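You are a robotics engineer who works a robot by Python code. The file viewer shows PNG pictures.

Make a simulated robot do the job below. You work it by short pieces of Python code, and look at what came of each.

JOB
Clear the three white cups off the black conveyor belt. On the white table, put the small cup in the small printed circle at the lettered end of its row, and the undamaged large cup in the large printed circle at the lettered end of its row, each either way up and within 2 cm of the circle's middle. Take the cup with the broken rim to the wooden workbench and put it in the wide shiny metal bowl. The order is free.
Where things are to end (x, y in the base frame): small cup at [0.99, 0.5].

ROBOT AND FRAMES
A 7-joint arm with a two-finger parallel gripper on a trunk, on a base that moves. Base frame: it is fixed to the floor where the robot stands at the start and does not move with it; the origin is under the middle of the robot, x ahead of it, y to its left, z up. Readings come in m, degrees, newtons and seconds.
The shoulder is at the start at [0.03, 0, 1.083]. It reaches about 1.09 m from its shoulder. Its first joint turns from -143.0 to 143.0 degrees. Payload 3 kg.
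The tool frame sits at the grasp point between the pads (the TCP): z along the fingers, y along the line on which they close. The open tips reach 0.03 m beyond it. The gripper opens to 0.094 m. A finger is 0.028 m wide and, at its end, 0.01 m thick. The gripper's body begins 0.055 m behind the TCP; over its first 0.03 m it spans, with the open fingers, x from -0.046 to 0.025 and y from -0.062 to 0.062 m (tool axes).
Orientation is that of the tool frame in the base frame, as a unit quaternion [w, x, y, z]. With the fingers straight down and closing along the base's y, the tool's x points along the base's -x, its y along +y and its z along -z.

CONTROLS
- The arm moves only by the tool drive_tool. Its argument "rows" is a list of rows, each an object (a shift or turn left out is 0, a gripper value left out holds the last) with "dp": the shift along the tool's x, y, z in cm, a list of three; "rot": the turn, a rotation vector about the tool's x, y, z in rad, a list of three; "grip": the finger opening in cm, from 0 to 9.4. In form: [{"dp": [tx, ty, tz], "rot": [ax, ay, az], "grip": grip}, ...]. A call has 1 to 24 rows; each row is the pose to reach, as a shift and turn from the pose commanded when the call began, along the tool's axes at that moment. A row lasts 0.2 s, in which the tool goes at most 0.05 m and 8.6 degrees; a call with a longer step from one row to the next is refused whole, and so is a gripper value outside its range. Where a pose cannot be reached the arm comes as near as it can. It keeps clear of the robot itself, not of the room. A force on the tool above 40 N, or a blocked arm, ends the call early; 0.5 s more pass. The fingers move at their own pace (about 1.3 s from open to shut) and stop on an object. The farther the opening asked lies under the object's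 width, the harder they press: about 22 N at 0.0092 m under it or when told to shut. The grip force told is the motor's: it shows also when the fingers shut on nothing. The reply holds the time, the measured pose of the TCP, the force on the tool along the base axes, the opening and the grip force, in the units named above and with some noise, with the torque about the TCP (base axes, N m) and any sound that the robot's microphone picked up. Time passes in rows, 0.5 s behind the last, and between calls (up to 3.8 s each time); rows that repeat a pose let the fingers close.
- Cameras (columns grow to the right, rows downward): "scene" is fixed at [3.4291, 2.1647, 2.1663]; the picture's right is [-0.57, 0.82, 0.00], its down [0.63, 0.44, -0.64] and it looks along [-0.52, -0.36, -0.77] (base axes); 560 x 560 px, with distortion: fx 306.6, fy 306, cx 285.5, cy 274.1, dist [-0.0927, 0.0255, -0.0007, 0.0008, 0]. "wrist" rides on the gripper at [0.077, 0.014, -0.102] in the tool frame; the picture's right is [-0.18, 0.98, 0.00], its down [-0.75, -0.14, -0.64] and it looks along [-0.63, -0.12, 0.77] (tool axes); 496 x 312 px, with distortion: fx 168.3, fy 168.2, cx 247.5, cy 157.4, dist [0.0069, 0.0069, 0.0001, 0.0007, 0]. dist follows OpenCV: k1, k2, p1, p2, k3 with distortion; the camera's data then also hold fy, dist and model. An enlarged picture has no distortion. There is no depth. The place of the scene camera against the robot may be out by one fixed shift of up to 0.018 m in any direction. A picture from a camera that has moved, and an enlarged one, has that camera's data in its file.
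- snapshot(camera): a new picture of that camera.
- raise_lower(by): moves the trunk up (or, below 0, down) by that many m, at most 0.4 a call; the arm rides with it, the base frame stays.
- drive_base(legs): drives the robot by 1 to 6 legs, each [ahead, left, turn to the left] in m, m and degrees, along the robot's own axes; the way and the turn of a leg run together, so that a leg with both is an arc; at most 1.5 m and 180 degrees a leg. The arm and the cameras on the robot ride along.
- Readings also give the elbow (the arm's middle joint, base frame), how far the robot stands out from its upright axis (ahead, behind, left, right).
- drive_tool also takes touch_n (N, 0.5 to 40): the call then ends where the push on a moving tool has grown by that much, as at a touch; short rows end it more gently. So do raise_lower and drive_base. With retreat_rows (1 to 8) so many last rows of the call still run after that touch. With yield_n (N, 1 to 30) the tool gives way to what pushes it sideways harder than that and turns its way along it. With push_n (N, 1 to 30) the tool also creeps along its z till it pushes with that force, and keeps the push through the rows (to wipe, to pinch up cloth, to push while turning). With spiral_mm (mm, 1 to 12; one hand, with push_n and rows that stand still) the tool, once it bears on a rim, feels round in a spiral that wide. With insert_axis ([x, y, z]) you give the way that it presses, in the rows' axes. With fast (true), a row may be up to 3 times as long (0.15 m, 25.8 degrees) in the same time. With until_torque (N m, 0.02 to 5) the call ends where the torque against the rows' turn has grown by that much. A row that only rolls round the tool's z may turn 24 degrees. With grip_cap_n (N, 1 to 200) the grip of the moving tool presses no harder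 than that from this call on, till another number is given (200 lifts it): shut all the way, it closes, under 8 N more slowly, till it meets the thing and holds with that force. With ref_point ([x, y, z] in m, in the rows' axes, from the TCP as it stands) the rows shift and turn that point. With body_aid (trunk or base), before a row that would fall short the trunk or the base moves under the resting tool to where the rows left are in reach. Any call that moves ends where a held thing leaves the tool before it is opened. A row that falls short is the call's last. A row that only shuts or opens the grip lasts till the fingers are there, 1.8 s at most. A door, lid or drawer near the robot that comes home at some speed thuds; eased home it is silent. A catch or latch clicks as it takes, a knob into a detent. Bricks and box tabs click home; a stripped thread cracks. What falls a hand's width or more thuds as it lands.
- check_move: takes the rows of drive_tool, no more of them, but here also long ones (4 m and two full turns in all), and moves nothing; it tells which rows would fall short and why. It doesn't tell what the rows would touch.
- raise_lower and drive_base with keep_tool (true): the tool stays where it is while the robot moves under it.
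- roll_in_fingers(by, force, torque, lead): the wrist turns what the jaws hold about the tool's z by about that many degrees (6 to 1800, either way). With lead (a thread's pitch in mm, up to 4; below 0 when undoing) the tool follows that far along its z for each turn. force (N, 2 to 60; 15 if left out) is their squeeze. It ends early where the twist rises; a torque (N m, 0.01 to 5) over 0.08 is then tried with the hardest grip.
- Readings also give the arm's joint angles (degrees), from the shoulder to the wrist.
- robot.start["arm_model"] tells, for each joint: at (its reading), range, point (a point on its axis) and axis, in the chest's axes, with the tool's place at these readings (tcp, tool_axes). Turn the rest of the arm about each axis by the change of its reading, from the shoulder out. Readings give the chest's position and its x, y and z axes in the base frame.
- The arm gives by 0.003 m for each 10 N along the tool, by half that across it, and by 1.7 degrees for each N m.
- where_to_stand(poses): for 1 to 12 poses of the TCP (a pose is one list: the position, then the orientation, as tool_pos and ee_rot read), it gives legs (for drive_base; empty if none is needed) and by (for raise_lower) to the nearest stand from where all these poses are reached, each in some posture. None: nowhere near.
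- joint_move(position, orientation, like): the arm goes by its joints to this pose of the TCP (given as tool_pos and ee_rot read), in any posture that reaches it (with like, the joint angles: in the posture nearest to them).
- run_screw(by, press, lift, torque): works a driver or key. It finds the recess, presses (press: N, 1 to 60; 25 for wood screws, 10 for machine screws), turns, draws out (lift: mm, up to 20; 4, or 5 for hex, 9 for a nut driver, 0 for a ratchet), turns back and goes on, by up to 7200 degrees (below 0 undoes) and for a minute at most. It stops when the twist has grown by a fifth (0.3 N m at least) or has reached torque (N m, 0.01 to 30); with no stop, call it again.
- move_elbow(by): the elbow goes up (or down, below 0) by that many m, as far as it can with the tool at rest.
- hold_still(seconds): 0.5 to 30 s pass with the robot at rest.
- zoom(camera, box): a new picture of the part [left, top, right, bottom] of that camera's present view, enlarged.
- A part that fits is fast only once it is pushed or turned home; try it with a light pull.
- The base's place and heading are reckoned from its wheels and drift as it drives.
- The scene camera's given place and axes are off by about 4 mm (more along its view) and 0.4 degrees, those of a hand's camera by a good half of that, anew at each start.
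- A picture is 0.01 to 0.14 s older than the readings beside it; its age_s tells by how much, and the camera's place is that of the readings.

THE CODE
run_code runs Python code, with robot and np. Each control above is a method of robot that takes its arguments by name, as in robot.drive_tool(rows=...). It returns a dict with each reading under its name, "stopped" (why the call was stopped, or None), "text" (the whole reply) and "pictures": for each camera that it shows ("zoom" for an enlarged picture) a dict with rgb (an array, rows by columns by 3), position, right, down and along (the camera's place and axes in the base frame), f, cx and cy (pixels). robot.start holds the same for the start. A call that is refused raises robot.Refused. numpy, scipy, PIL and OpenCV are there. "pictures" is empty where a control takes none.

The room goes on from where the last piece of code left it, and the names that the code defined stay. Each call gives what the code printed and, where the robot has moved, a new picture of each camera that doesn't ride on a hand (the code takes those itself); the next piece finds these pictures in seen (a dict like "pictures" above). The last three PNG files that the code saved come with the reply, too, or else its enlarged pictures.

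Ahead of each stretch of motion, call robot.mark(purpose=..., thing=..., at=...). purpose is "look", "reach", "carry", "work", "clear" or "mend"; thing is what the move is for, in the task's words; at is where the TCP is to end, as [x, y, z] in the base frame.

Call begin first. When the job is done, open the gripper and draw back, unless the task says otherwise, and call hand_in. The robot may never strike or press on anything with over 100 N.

Request:
begin()

```text
The code runs in /workdir/runs/start0.
time_s: 0.0
tool_pos: [0.4876, -0.1805, 1.0988]
ee_rot: [-0.001, 0.0, 1.0, 0.0]
ft_force: [-0.6, -0.4, -0.3]
wrist_torque: [-0.01, -0.03, -0.01]
width: 0.0942
gripper_force: 0.0
joint angles: [22.4, 10.6, -1.2, 24.7, 2.6, 16.5, -22.9]
elbow: [0.3414, -0.1207, 1.5009]
trunk travel left (down, up): [-0.175, 0.215]
robot x, y, heading: [-0.002, -0.0016, 0.4]
stands out: [0.552, 0.265, 0.235, 0.242]
chest position: [0.003, -0.0005, 1.1669]
chest axes: [[1.0, 0.0, -0.0022], [0.0, 1.0, 0.0006], [0.0022, -0.0006, 1.0]]
at 0 s; pictures: scene
```

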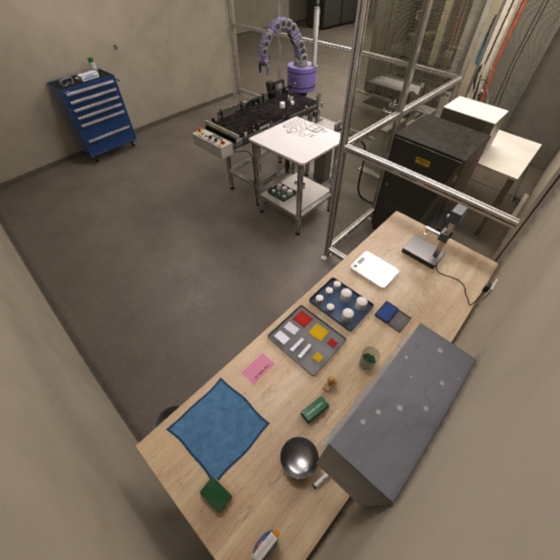

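```python
from PIL import Image
import cv2, json
print({k:(v if k not in('pictures',) else list(v.keys())) for k,v in robot.start.items()})
def save(p,name,scale=1):
    im=Image.fromarray(np.asarray(p['rgb']).astype(np.uint8))
    if scale!=1: im=im.resize((int(im.width*scale),int(im.height*scale)),Image.LANCZOS)
    im.save(name)
z1=robot.zoom(camera='scene',box=[180,10,370,200])['pictures']['zoom']
print({k:v for k,v in z1.items() if k!='rgb'}, z1['rgb'].shape)
z2=robot.zoom(camera='scene',box=[250,80,344,174])['pictures']['zoom']
w0=robot.snapshot(camera='wrist')['pictures']['wrist']
print({k:v for k,v in w0.items() if k!='rgb'})
save(z1,'z1.png',1.5);save(z2,'z2.png',1.5);save(w0,'w0.png',2)
```

```text
{'stopped': None, 'text': 'time_s: 0.0\ntool_pos: [0.4876, -0.1805, 1.0988]\nee_rot: [-0.001, 0.0, 1.0, 0.0]\nft_force: [-0.6, -0.4, -0.3]\nwrist_torque: [-0.01, -0.03, -0.01]\nwidth: 0.0942\ngripper_force: 0.0\njoint angles: [22.4, 10.6, -1.2, 24.7, 2.6, 16.5, -22.9]\nelbow: [0.3414, -0.1207, 1.5009]\ntrunk travel left (down, up): [-0.175, 0.215]\nrobot x, y, heading: [-0.002, -0.0016, 0.4]\nstands out: [0.552, 0.265, 0.235, 0.242]\nchest position: [0.003, -0.0005, 1.1669]\nchest axes: [[1.0, 0.0, -0.0022], [0.0, 1.0, 0.0006], [0.0022, -0.0006, 1.0]]', 'time_s': 0.0, 'tool_pos': [0.4876, -0.1805, 1.0988], 'ee_rot': [-0.001, 0.0, 1.0, 0.0], 'ft_force': [-0.6, -0.4, -0.3], 'wrist_torque': [-0.01, -0.03, -0.01], 'width': 0.0942, 'gripper_force': 0.0, 'joint angles': [22.4, 10.6, -1.2, 24.7, 2.6, 16.5, -22.9], 'elbow': [0.3414, -0.1207, 1.5009], 'trunk travel left (down, up)': [-0.175, 0.215], 'robot x, y, heading': [-0.002, -0.0016, 0.4], 'stands out': [0.552, 0.265, 0.235, 0.242], 'chest position': [0.003, -0.0005, 1.1669], 'chest axes': [[1.0, 0.0, -0.0022], [0.0, 1.0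, 0.0006], [0.0022, -0.0006, 1.0]], 'pictures': ['scene', 'wrist'], 'arm_model': {'at': [22.41, 10.57, -1.16, 24.67, 2.6, 16.53, -22.86], 'range': [[-141.0, 141.0], [-24.0, 37.0], [-36.0, 36.0], [-17.0, 37.0], [-164.0, 164.0], [-39.0, 39.0], [-172.0, 172.0]], 'point': [[0.0277, 0.0006, -0.0841], [0.0615, -0.0134, 0.1316], [0.128, -0.0394, 0.2478], [0.3393, -0.1181, 0.336], [0.3873, -0.1383, 0.292], [0.4826, -0.1784, 0.1303], [0.4828, -0.1785, 0.0703]], 'axis': [[0.0022, -0.0006, -1.0], [1.1437, 2.7735, 0.0009], [1.5752, -0.6492, -1.0476], [1.4452, 3.7273, -0.1367], [0.7034, -0.2964, -0.646], [1.166, 2.7641, 0.0012], [0.0029, -0.0008, -1.0]], 'slides': [False, False, False, False, False, False, False], 'tcp': [0.4832, -0.1786, -0.0647], 'tool_axes': [[-1.0, 0.0003, -0.0029], [0.0003, 1.0, -0.0008], [0.0029, -0.0008, -1.0]]}}
{'position': array([3.4291, 2.1647, 2.1663]), 'right': array([-0.572 ,  0.8203,  0.    ]), 'down': array([ 0.6334,  0.4417, -0.6354]), 'along': array([-0.5212, -0.3634, -0.7722]), 'f': 823.7, 'cx': 311.2, 'cy': 760.3, 'age_s': 0.115} (560, 560, 3)
{'position': array([ 0.4108, -0.1655,  1.2018]), 'right': array([1.844e-01, 9.829e-01, 3.000e-04]), 'down': array([ 0.7543, -0.1418,  0.6411]), 'along': array([ 0.6301, -0.118 , -0.7675]), 'f': 168.3, 'cx': 247.5, 'cy': 157.4, 'fy': 168.2, 'dist': array([0.0069, 0.0069, 0.0001, 0.0007, 0.    ]), 'model': 'radial', 'age_s': 0.119}
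at 0 s; pictures: z1.png, z2.png, w0.png
```

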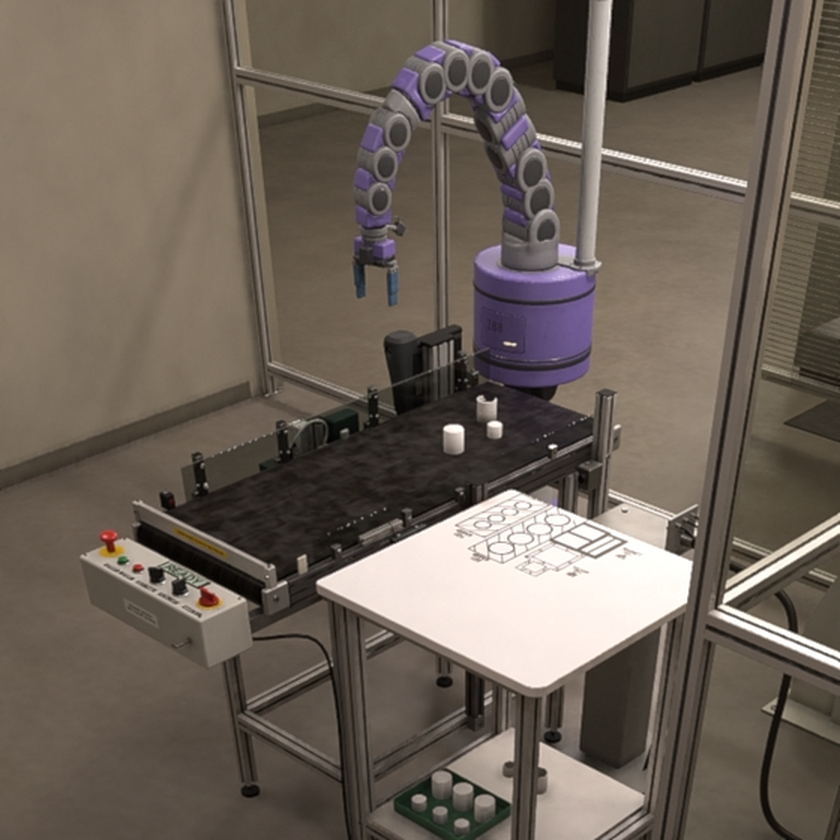

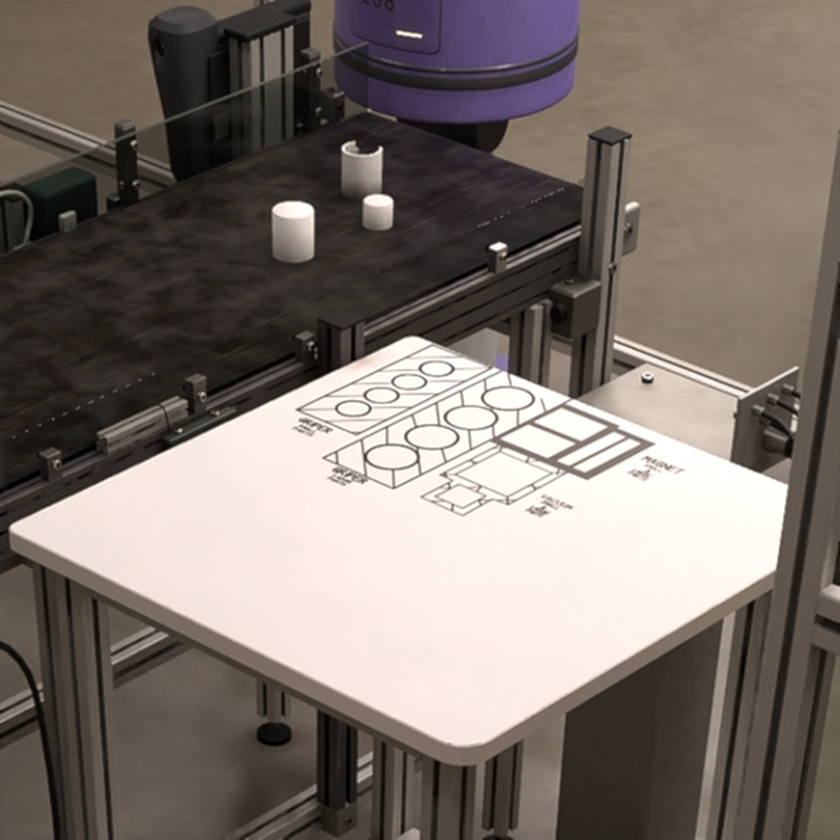

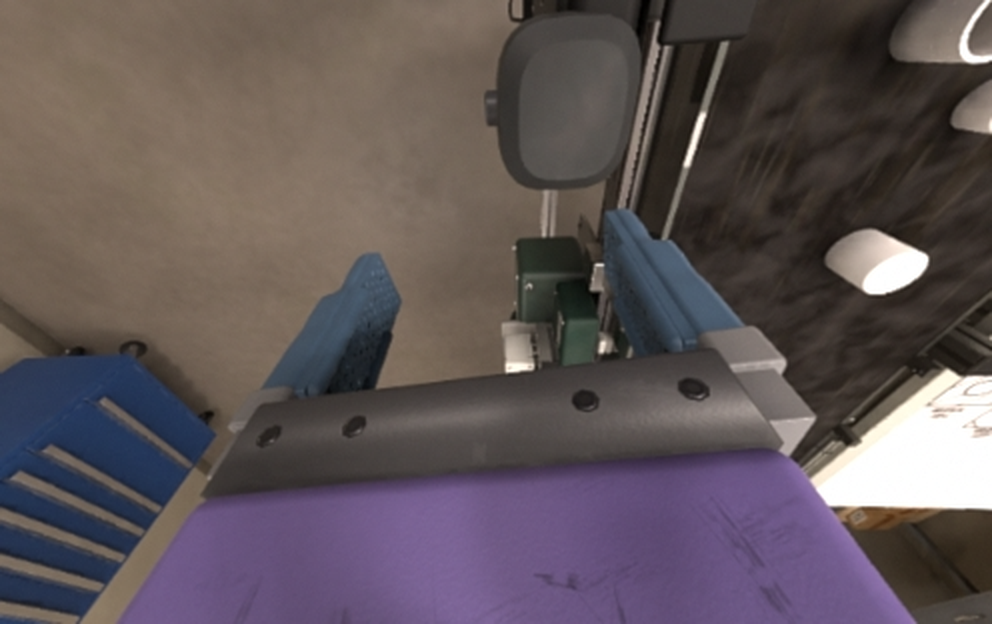

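```python
z3=robot.zoom(camera='scene',box=[270,85,304,119])['pictures']['zoom']
z4=robot.zoom(camera='scene',box=[274,108,324,158])['pictures']['zoom']
z5=robot.zoom(camera='scene',box=[230,370,390,530])['pictures']['zoom']
for z in (z3,z4,z5): print({k:v for k,v in z.items() if k!='rgb'}, z['rgb'].shape)
save(z3,'z3.png',1.5);save(z4,'z4.png',1.5);save(z5,'z5.png',1.5)
```

```text
{'position': array([3.4291, 2.1647, 2.1663]), 'right': array([-0.572 ,  0.8203,  0.    ]), 'down': array([ 0.6334,  0.4417, -0.6354]), 'along': array([-0.5212, -0.3634, -0.7722]), 'f': 4346.8, 'cx': 259.5, 'cy': 2794.2, 'age_s': 0.115} (560, 560, 3)
{'position': array([3.4291, 2.1647, 2.1663]), 'right': array([-0.572 ,  0.8203,  0.    ]), 'down': array([ 0.6334,  0.4417, -0.6354]), 'along': array([-0.5212, -0.3634, -0.7722]), 'f': 3230.7, 'cx': 134.2, 'cy': 1801.0, 'age_s': 0.115} (560, 560, 3)
{'position': array([3.4291, 2.1647, 2.1663]), 'right': array([-0.572 ,  0.8203,  0.    ]), 'down': array([ 0.6334,  0.4417, -0.6354]), 'along': array([-0.5212, -0.3634, -0.7722]), 'f': 967.9, 'cx': 197.6, 'cy': -306.4, 'age_s': 0.115} (560, 560, 3)
at 0 s; pictures: z3.png, z4.png, z5.png
```

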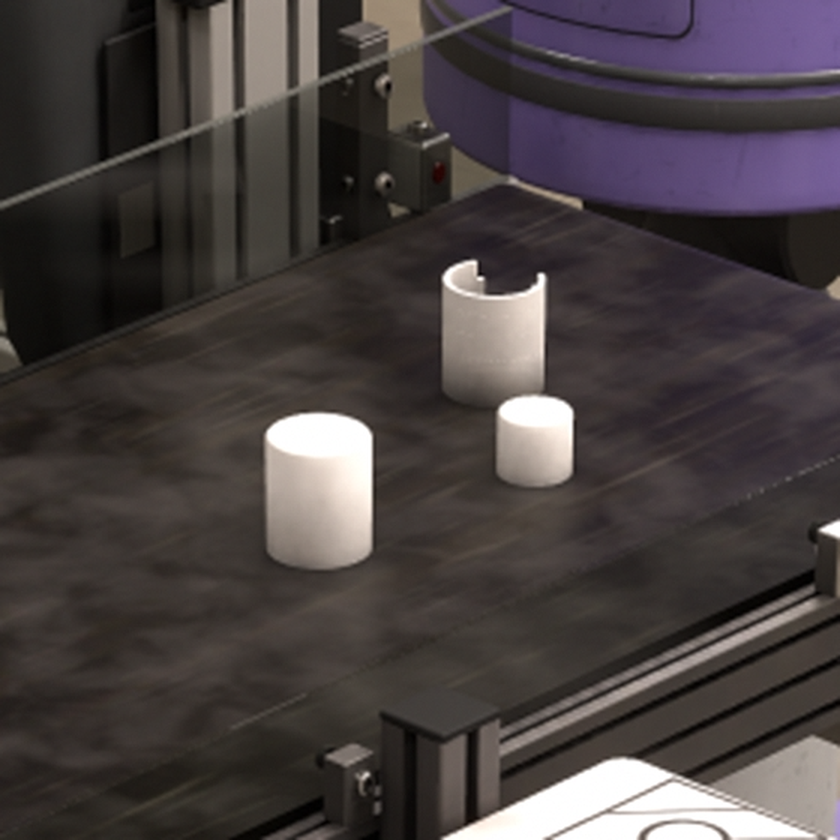

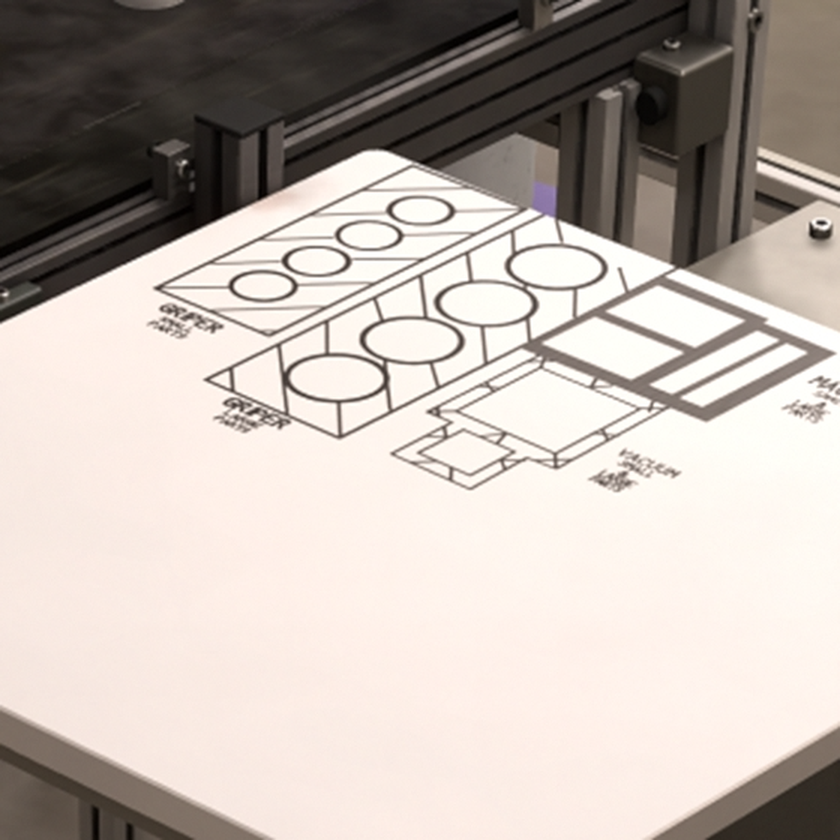

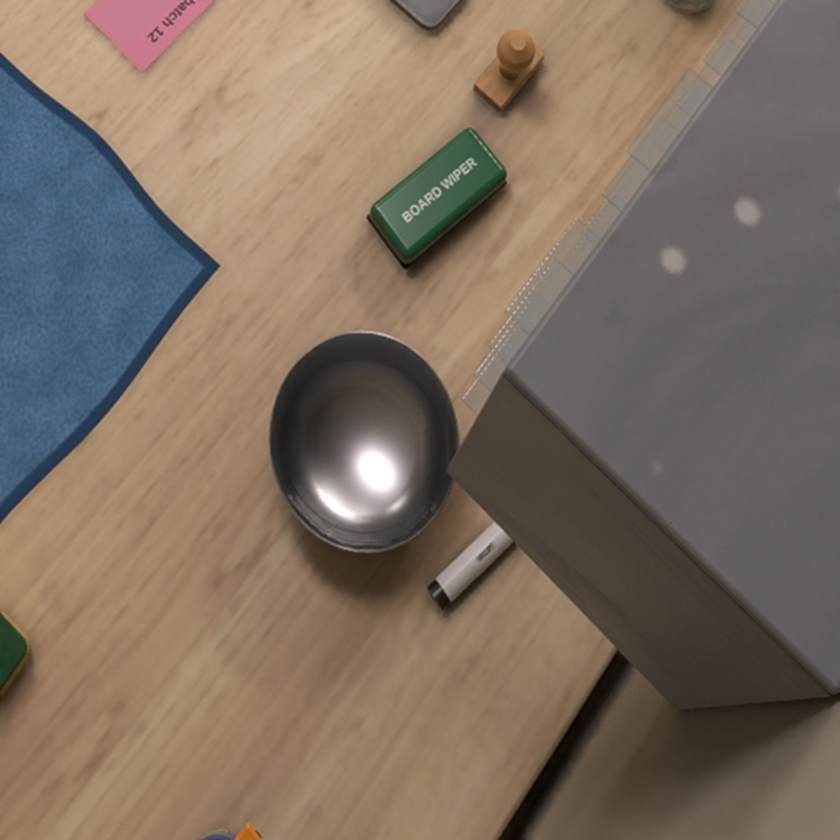

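```python
from scipy.spatial.transform import Rotation as Rot
def ray(p,u,v):
    if 'dist' in p and p.get('dist') is not None:
        K=np.array([[p['f'],0,p['cx']],[0,p.get('fy',p['f']),p['cy']],[0,0,1.]])
        x,y=cv2.undistortPointsIter(np.array([[[u,v]]],float),K,np.array(p['dist'],float),None,None,(3,100,1e-9))[0,0]
    else:
        x,y=(u-p['cx'])/p['f'],(v-p['cy'])/p['f']
    d=x*np.array(p['right'])+y*np.array(p['down'])+np.array(p['along'])
    return np.array(p['position'],float),d/np.linalg.norm(d)
def S(u,s): return (u+0.5)/s-0.5
def onz(p,u,v,z,s=1):
    o,d=ray(p,S(u,s),S(v,s)); return o+d*(z-o[2])/d[2]
def proj(p,X):
    X=np.atleast_2d(X)-np.array(p['position'])
    M=np.linalg.inv(np.array([p['right'],p['down'],p['along']]).T)
    c=X@M.T
    x,y=c[:,0]/c[:,2],c[:,1]/c[:,2]
    if 'dist' in p and p.get('dist') is not None:
        k1,k2,p1,p2,k3=p['dist']; r2=x*x+y*y; g=1+k1*r2+k2*r2**2+k3*r2**3
        x,y=x*g+2*p1*x*y+p2*(r2+2*x*x), y*g+p1*(r2+2*y*y)+2*p2*x*y
    return np.stack([p['f']*x+p['cx'],p.get('fy',p['f'])*y+p['cy']],1)
def tri(rs):
    A=np.zeros((3,3));b=np.zeros(3)
    for o,d in rs:
        M=np.eye(3)-np.outer(d,d);A+=M;b+=M@o
    X=np.linalg.solve(A,b)
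    return X,[np.linalg.norm(np.cross(X-o,d)) for o,d in rs]
np.set_printoptions(precision=4,suppress=True)
print('large top',tri([ray(z3,S(319,1.5),S(435,1.5)),ray(w0,S(895,2),S(272,2))]))
for z in (0.7,0.75,0.78,0.8,0.82,0.85,0.9):
    print(z,'smallcirc',onz(z4,262,286,z,1.5),'largecirc',onz(z4,336,377,z,1.5))
za=robot.zoom(camera='scene',box=[180,100,440,360])['pictures']['zoom']
zb=robot.zoom(camera='scene',box=[100,260,400,560])['pictures']['zoom']
zc=robot.zoom(camera='wrist',box=[336,0,496,160])['pictures']['zoom']
save(za,'za.png',1.8);save(zb,'zb.png',1.8);save(zc,'zc.png',2)
print({k:v for k,v in zc.items() if k!='rgb'}, zc['rgb'].shape)
```

```text
large top (array([0.6796, 0.2068, 0.8976]), [np.float64(0.00036259421063127104), np.float64(0.0003625942106316736)])
0.7 smallcirc [0.7116 0.3188 0.7   ] largecirc [0.7909 0.4313 0.7   ]
0.75 smallcirc [0.8043 0.3818 0.75  ] largecirc [0.8809 0.4904 0.75  ]
0.78 smallcirc [0.8599 0.4195 0.78  ] largecirc [0.9349 0.5258 0.78  ]
0.8 smallcirc [0.897  0.4447 0.8   ] largecirc [0.9708 0.5495 0.8   ]
0.82 smallcirc [0.934  0.4699 0.82  ] largecirc [1.0068 0.5731 0.82  ]
0.85 smallcirc [0.9896 0.5077 0.85  ] largecirc [1.0608 0.6086 0.85  ]
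0.9 smallcirc [1.0823 0.5706 0.9   ] largecirc [1.1508 0.6677 0.9   ]
{'position': array([ 0.4108, -0.1655,  1.2018]), 'right': array([0.1844, 0.9829, 0.0003]), 'down': array([ 0.7543, -0.1418,  0.6411]), 'along': array([ 0.6301, -0.118 , -0.7675]), 'f': 332.9, 'cx': 4.7, 'cy': 306.3, 'age_s': 0.119} (312, 496, 3)
at 0 s; pictures: za.png, zb.png, zc.png
```

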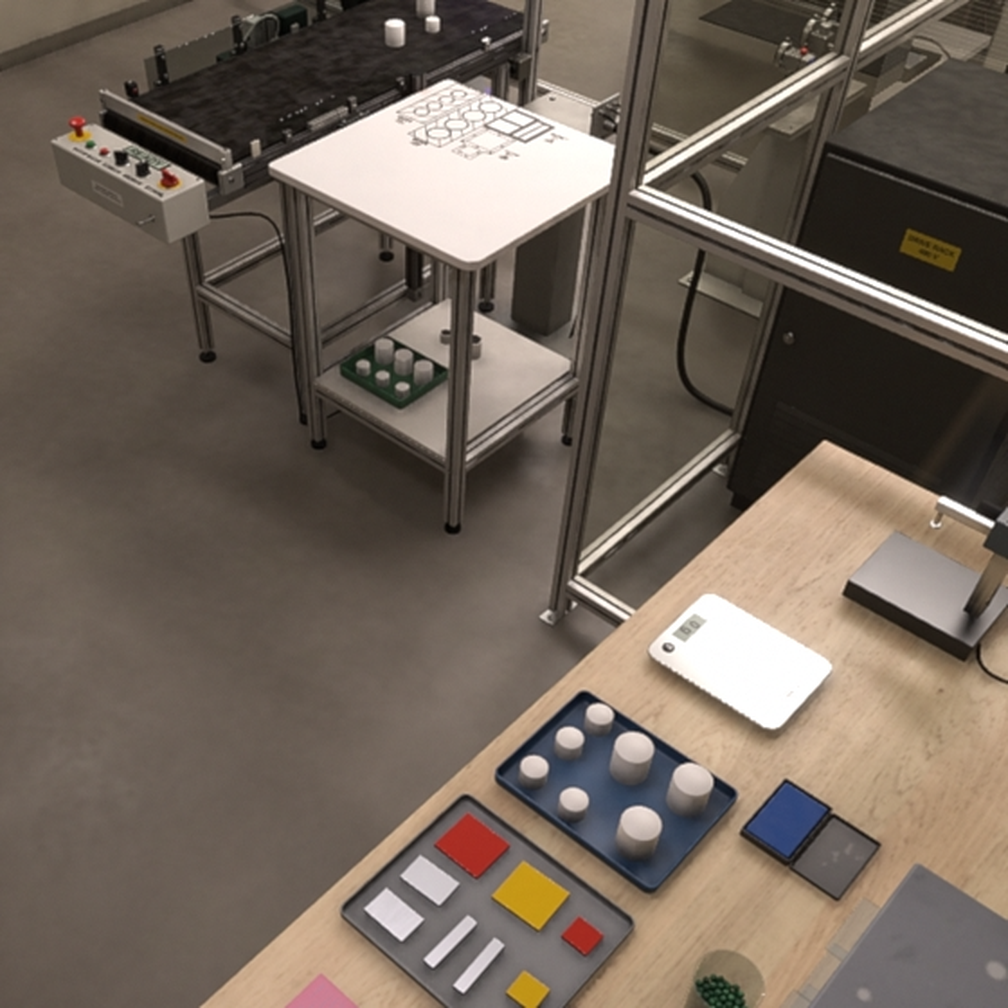

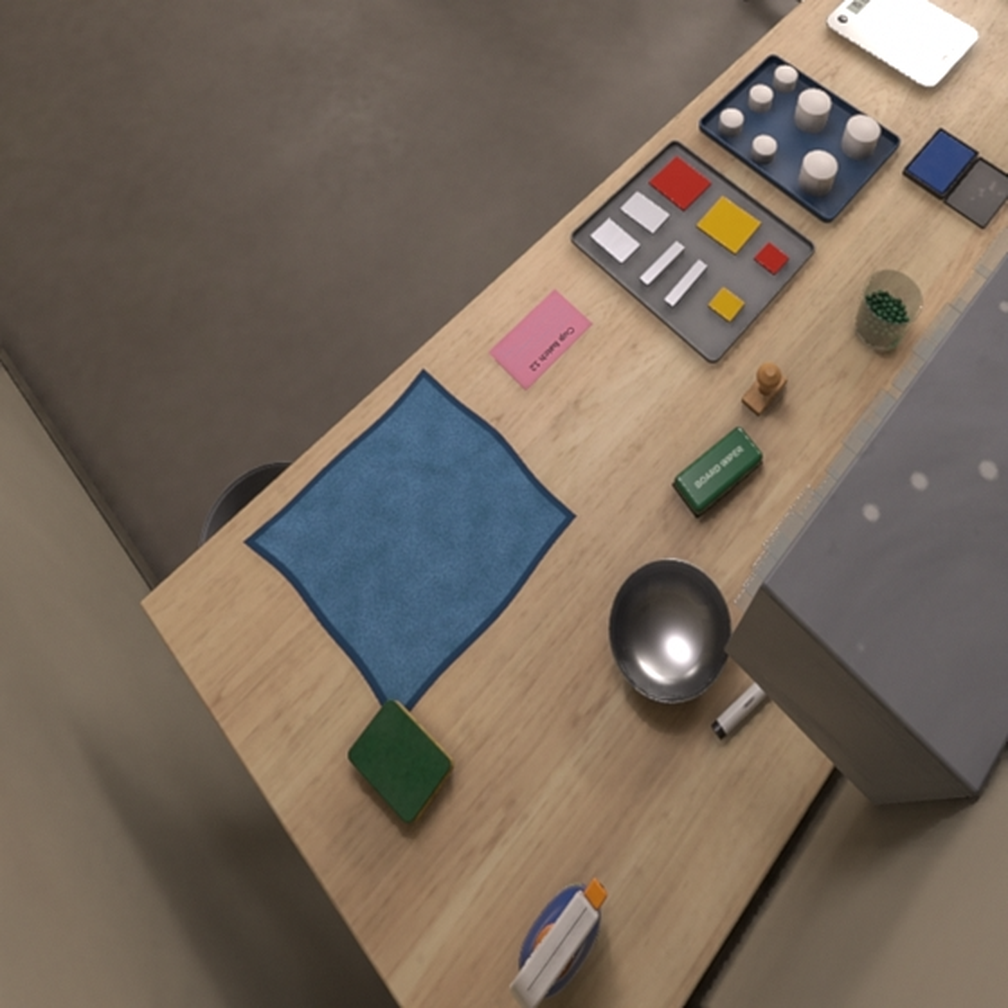

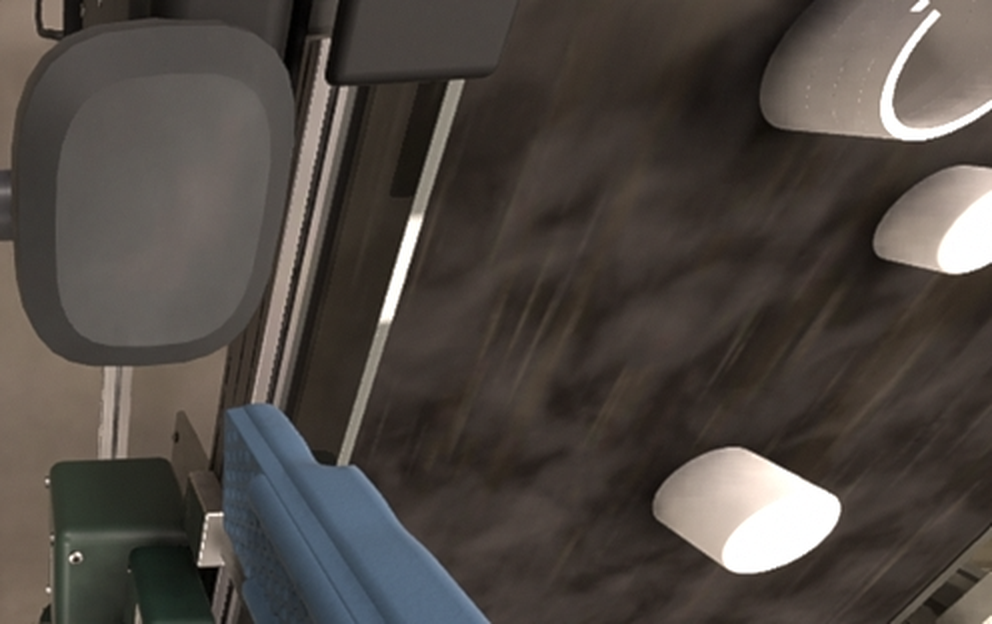

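```python
zd=robot.zoom(camera='scene',box=[0,0,300,300])['pictures']['zoom']
ze=robot.zoom(camera='scene',box=[0,180,380,560])['pictures']['zoom']
zf=robot.zoom(camera='scene',box=[200,0,400,200])['pictures']['zoom']
def grid(p,name,z=0,s=2,xr=(-1.5,4),yr=(-3,3),st=0.5):
    im=cv2.resize(np.asarray(p['rgb']).astype(np.uint8),None,fx=s,fy=s,interpolation=cv2.INTER_CUBIC)
    im=np.clip(im.astype(float)*1.3,0,255).astype(np.uint8)
    for x in np.arange(xr[0],xr[1]+1e-6,st):
        for y in np.arange(yr[0],yr[1]+1e-6,st):
            X=np.array([x,y,z])
            if (X-p['position'])@p['along']<0.1: continue
            u,v=(proj(p,X)[0]+0.5)*s-0.5
            if 0<=u<im.shape[1] and 0<=v<im.shape[0]:
                cv2.circle(im,(int(u),int(v)),2,(255,255,0),-1)
                cv2.putText(im,f'{x:g},{y:g}',(int(u)+3,int(v)-3),0,0.35,(0,255,255),1)
    Image.fromarray(im).save(name)
grid(zd,'zd.png');grid(ze,'ze.png');grid(zf,'zf.png')
```

```text
at 0 s; pictures: zd.png, ze.png, zf.png
```

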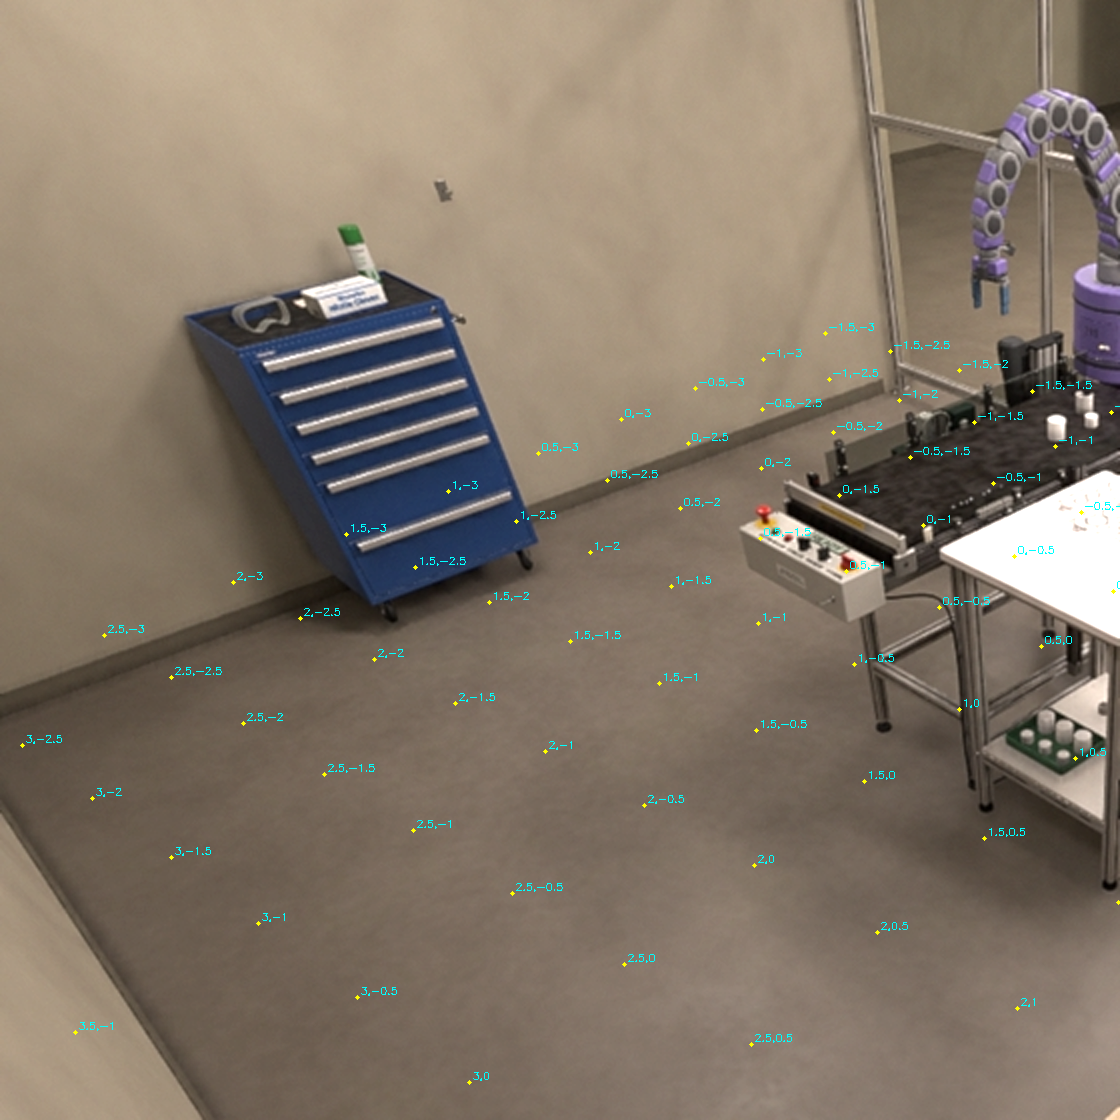

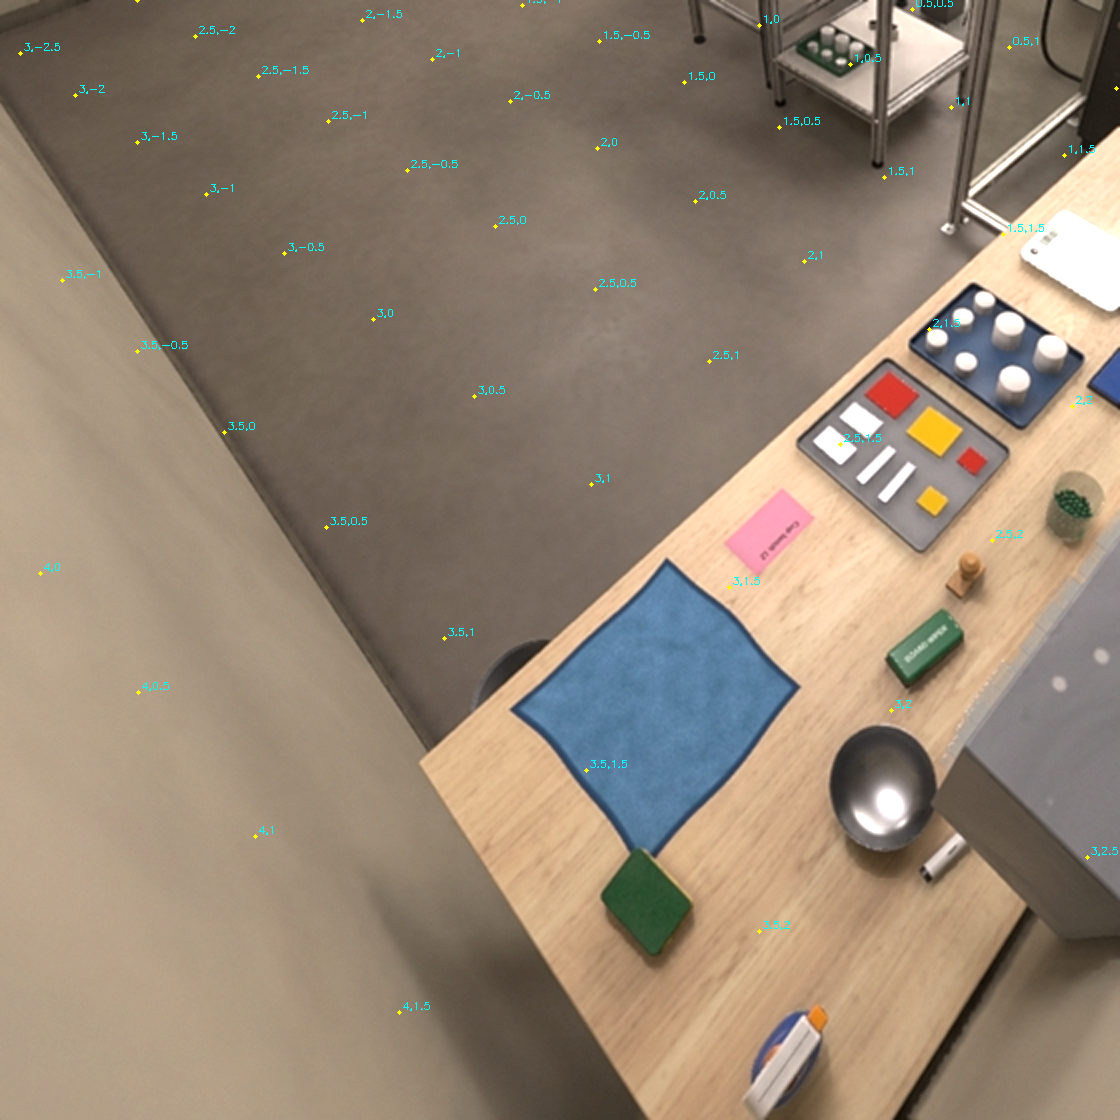

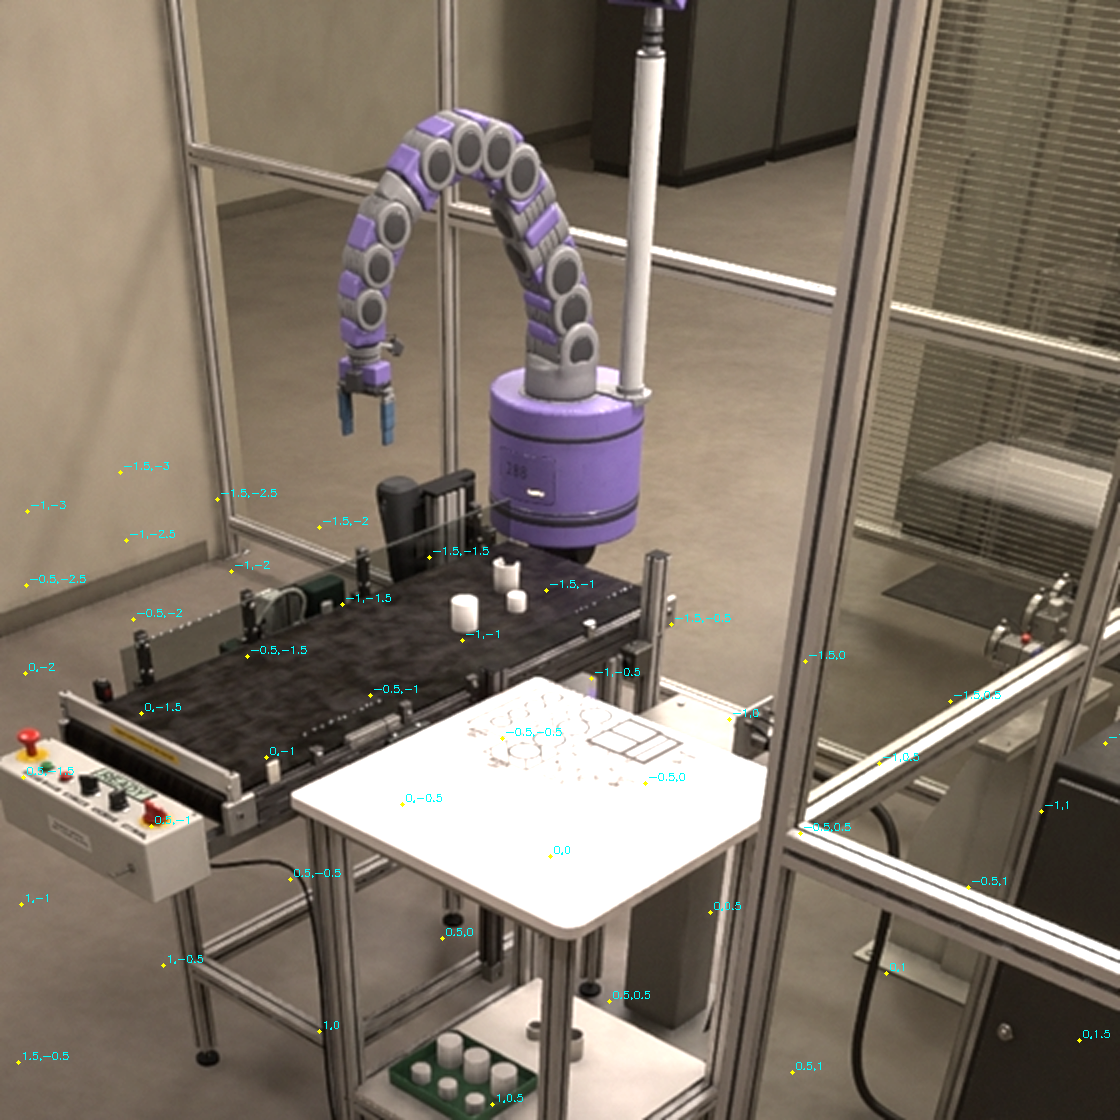

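```python
zg=robot.zoom(camera='scene',box=[300,90,400,190])['pictures']['zoom']
zh=robot.zoom(camera='scene',box=[260,130,360,230])['pictures']['zoom']
zi=robot.zoom(camera='scene',box=[245,5,335,95])['pictures']['zoom']
grid(zg,'zg.png',st=0.25);grid(zh,'zh.png',st=0.25);save(zi,'zi.png',2)
for n,(u,v,z) in dict(tblA=(538,677,.85),tblB=(292,797,.85),tblC=(570,930,.85),belt0=(508,540,.84),belt1=(648,585,.84),panel=(0,745,.82),panel2=(160,852,.82),ped1=(672,1025,0),ped2=(628,1000,0),ped3=(708,1005,0),leg1=(207,1058,0),leg2=(452,920,0),leg3=(590,988,0)).items():
    print(n,onz(zf,u,v,z,2))
def q2R(q): return Rot.from_quat([q[1],q[2],q[3],q[0]])
def R2q(R):
    q=R.as_quat(); return [float(q[3]),float(q[0]),float(q[1]),float(q[2])]
DOWN=q2R([0,0,1,0])
def ori(yaw,tilt):
    # yaw: heading of approach; tilt: fingers lean forward from straight down
    return Rot.from_euler('z',yaw,degrees=True)*Rot.from_euler('y',-tilt,degrees=True)*DOWN
print(ori(0,45).as_matrix())
for tilt in (0,20,30,45,60,75):
    r=robot.where_to_stand(poses=[[1.06,0.605,0.89]+R2q(ori(20,tilt))])
    print(tilt,r['text'])
```

```text
tblA [0.7923 0.458  0.85  ]
tblB [1.4331 0.3714 0.85  ]
tblC [1.5164 0.9987 0.85  ]
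belt0 [0.2288 0.0041 0.84  ]
belt1 [0.2659 0.3893 0.84  ]
panel [ 1.5434 -0.2399  0.82  ]
panel2 [1.6647 0.2688 0.82  ]
ped1 [0.496  0.6751 0.    ]
ped2 [0.4663 0.5334 0.    ]
ped3 [0.3733 0.7042 0.    ]
leg1 [ 1.2346 -0.1506  0.    ]
leg2 [ 0.4158 -0.0308  0.    ]
leg3 [0.4754 0.4295 0.    ]
[[-0.7071  0.      0.7071]
 [ 0.      1.      0.    ]
 [-0.7071  0.     -0.7071]]
0 legs: [[0.75, 1.125, 0.0], [0.0, 0.0, -30.0]]
by: 0.1
20 legs: [[0.75, 1.125, 0.0], [0.0, 0.0, -30.0]]
by: 0.1
30 legs: [[0.75, 1.125, 0.0], [0.0, 0.0, -30.0]]
by: 0.1
45 legs: [[0.3, 0.975, 0.0], [0.0, 0.0, -60.0]]
by: 0.0
60 legs: [[0.3, 0.975, 0.0], [0.0, 0.0, -60.0]]
by: 0.0
75 legs: [[0.3, 0.975, 0.0], [0.0, 0.0, -60.0]]
by: -0.1
at 0 s; pictures: scene, zg.png, zh.png, zi.png
```

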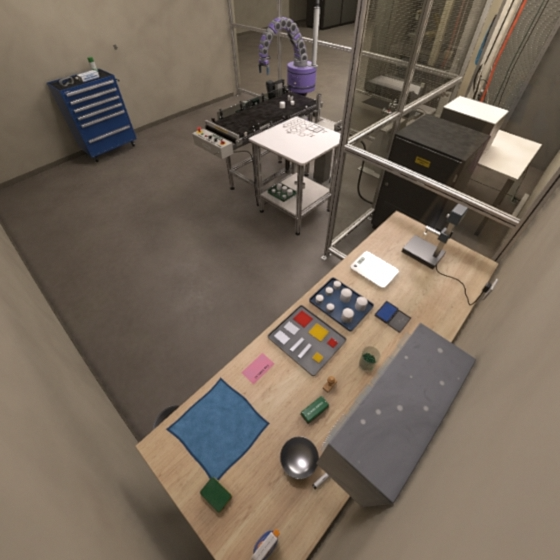

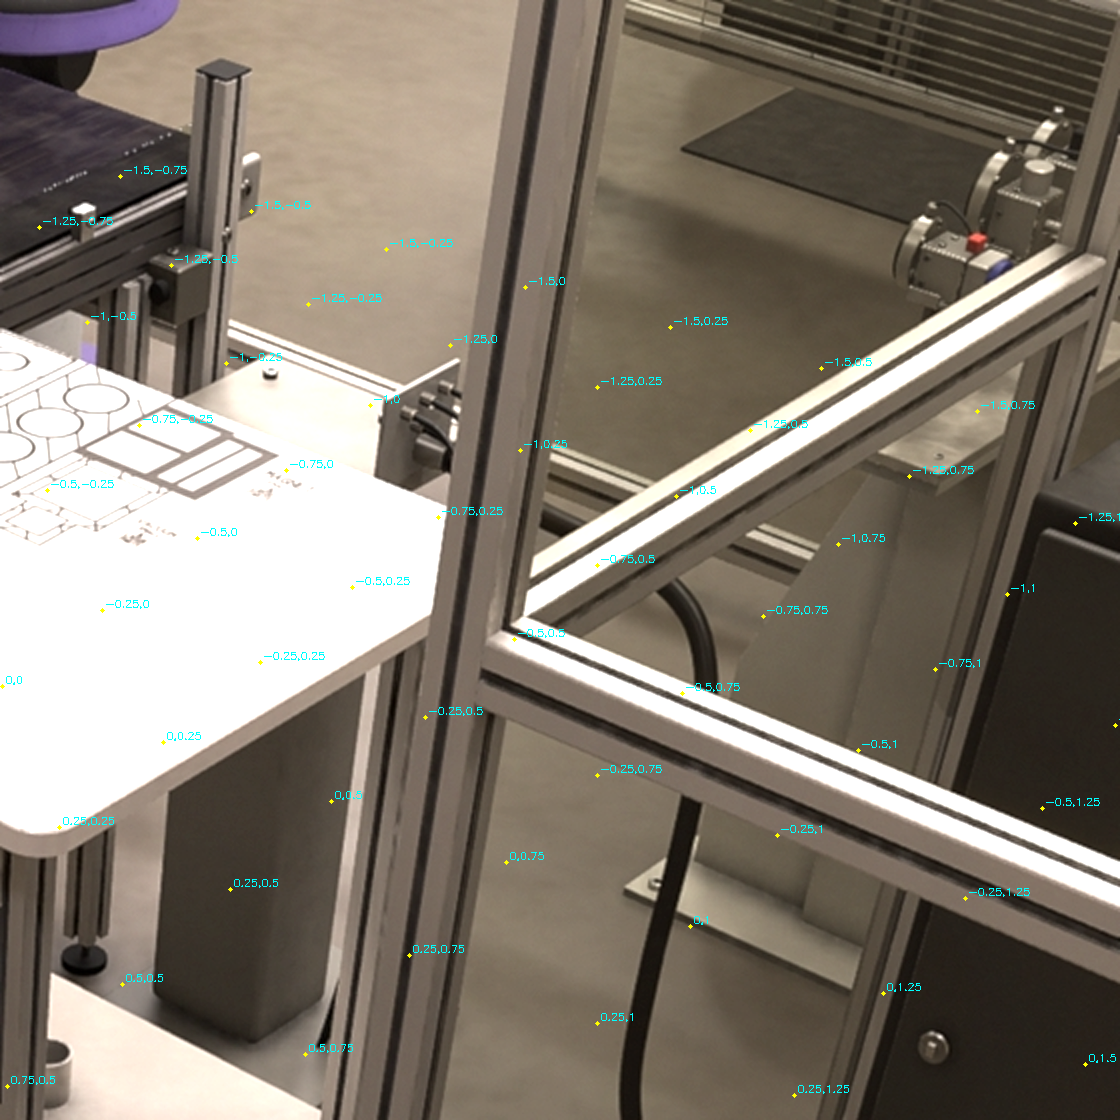

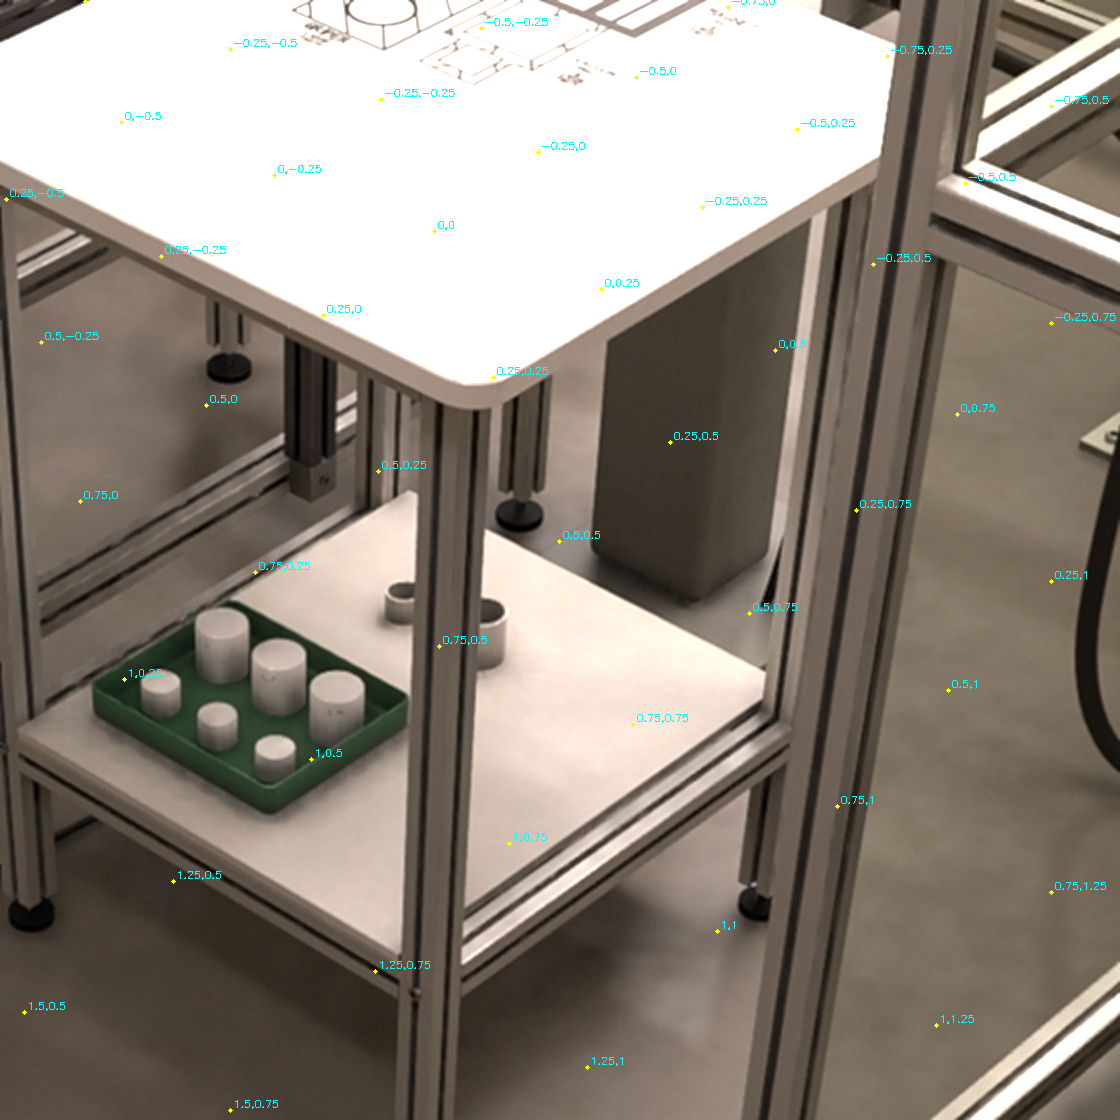

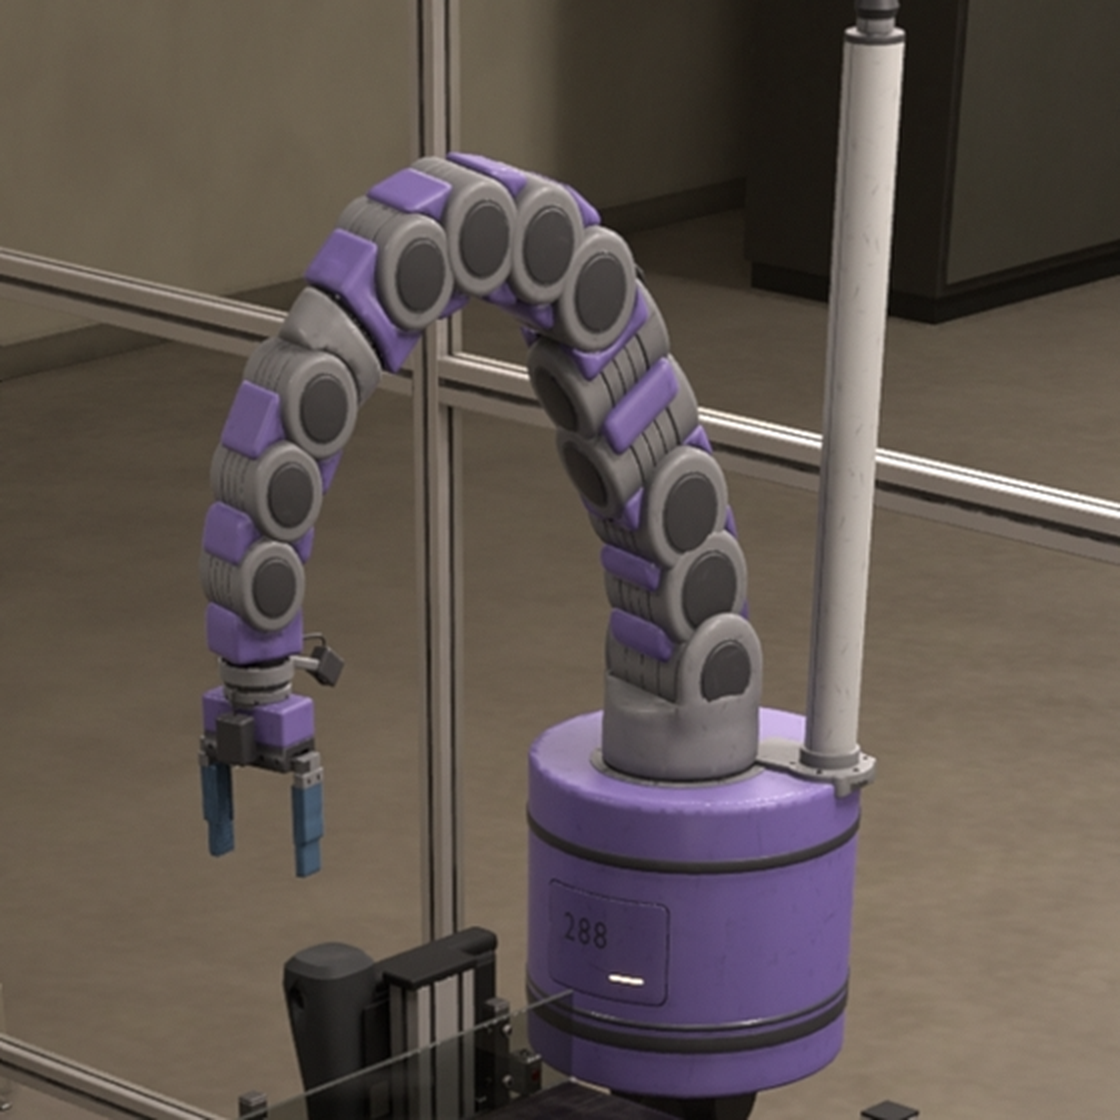

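```python
cur_p=np.array(robot.start['tool_pos']);cur_R=q2R(robot.start['ee_rot'])
def row(p,R,p0=None,R0=None,grip=None):
    p0=cur_p if p0 is None else p0; R0=cur_R if R0 is None else R0
    r={'dp':[float(x) for x in R0.inv().apply(np.array(p)-p0)*100],'rot':[float(x) for x in (R0.inv()*R).as_rotvec()]}
    if grip is not None: r['grip']=float(grip)
    return r
r=robot.check_move(rows=[row([0.68,0.207,0.885],ori(17,0))]);print(r)
r=robot.check_move(rows=[row([0.9,0,0.885],ori(0,0))]);print(r)
r=robot.check_move(rows=[row([1.0,0,0.885],ori(0,45))]);print(r)
```

```text
{'stopped': None, 'text': 'every row is in reach', 'every row is in reach': '', 'pictures': {}}
{'stopped': None, 'text': "would fall short: row 1 (row 1: the arm can't take that pose from this posture; short by 0.167 m and 0.0 degrees; no clear posture reaches the last pose from here; it does with the base 0.2 m ahead and 0.0 to the left; with body_aid the robot looks for a place from which the rows are in reach)", 'would fall short': "row 1 (row 1: the arm can't take that pose from this posture; short by 0.167 m and 0.0 degrees; no clear posture reaches the last pose from here; it does with the base 0.2 m ahead and 0.0 to the left; with body_aid the robot looks for a place from which the rows are in reach)", 'pictures': {}}
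{'stopped': None, 'text': "would fall short: row 1 (row 1: the arm can't take that pose from this posture; short by 0.122 m and 10.0 degrees; no clear posture reaches the last pose from here; it does with the base 0.1 m ahead and 0.0 to the left; with body_aid the robot looks for a place from which the rows are in reach)", 'would fall short': "row 1 (row 1: the arm can't take that pose from this posture; short by 0.122 m and 10.0 degrees; no clear posture reaches the last pose from here; it does with the base 0.1 m ahead and 0.0 to the left; with body_aid the robot looks for a place from which the rows are in reach)", 'pictures': {}}
at 0 s; pictures: scene
```

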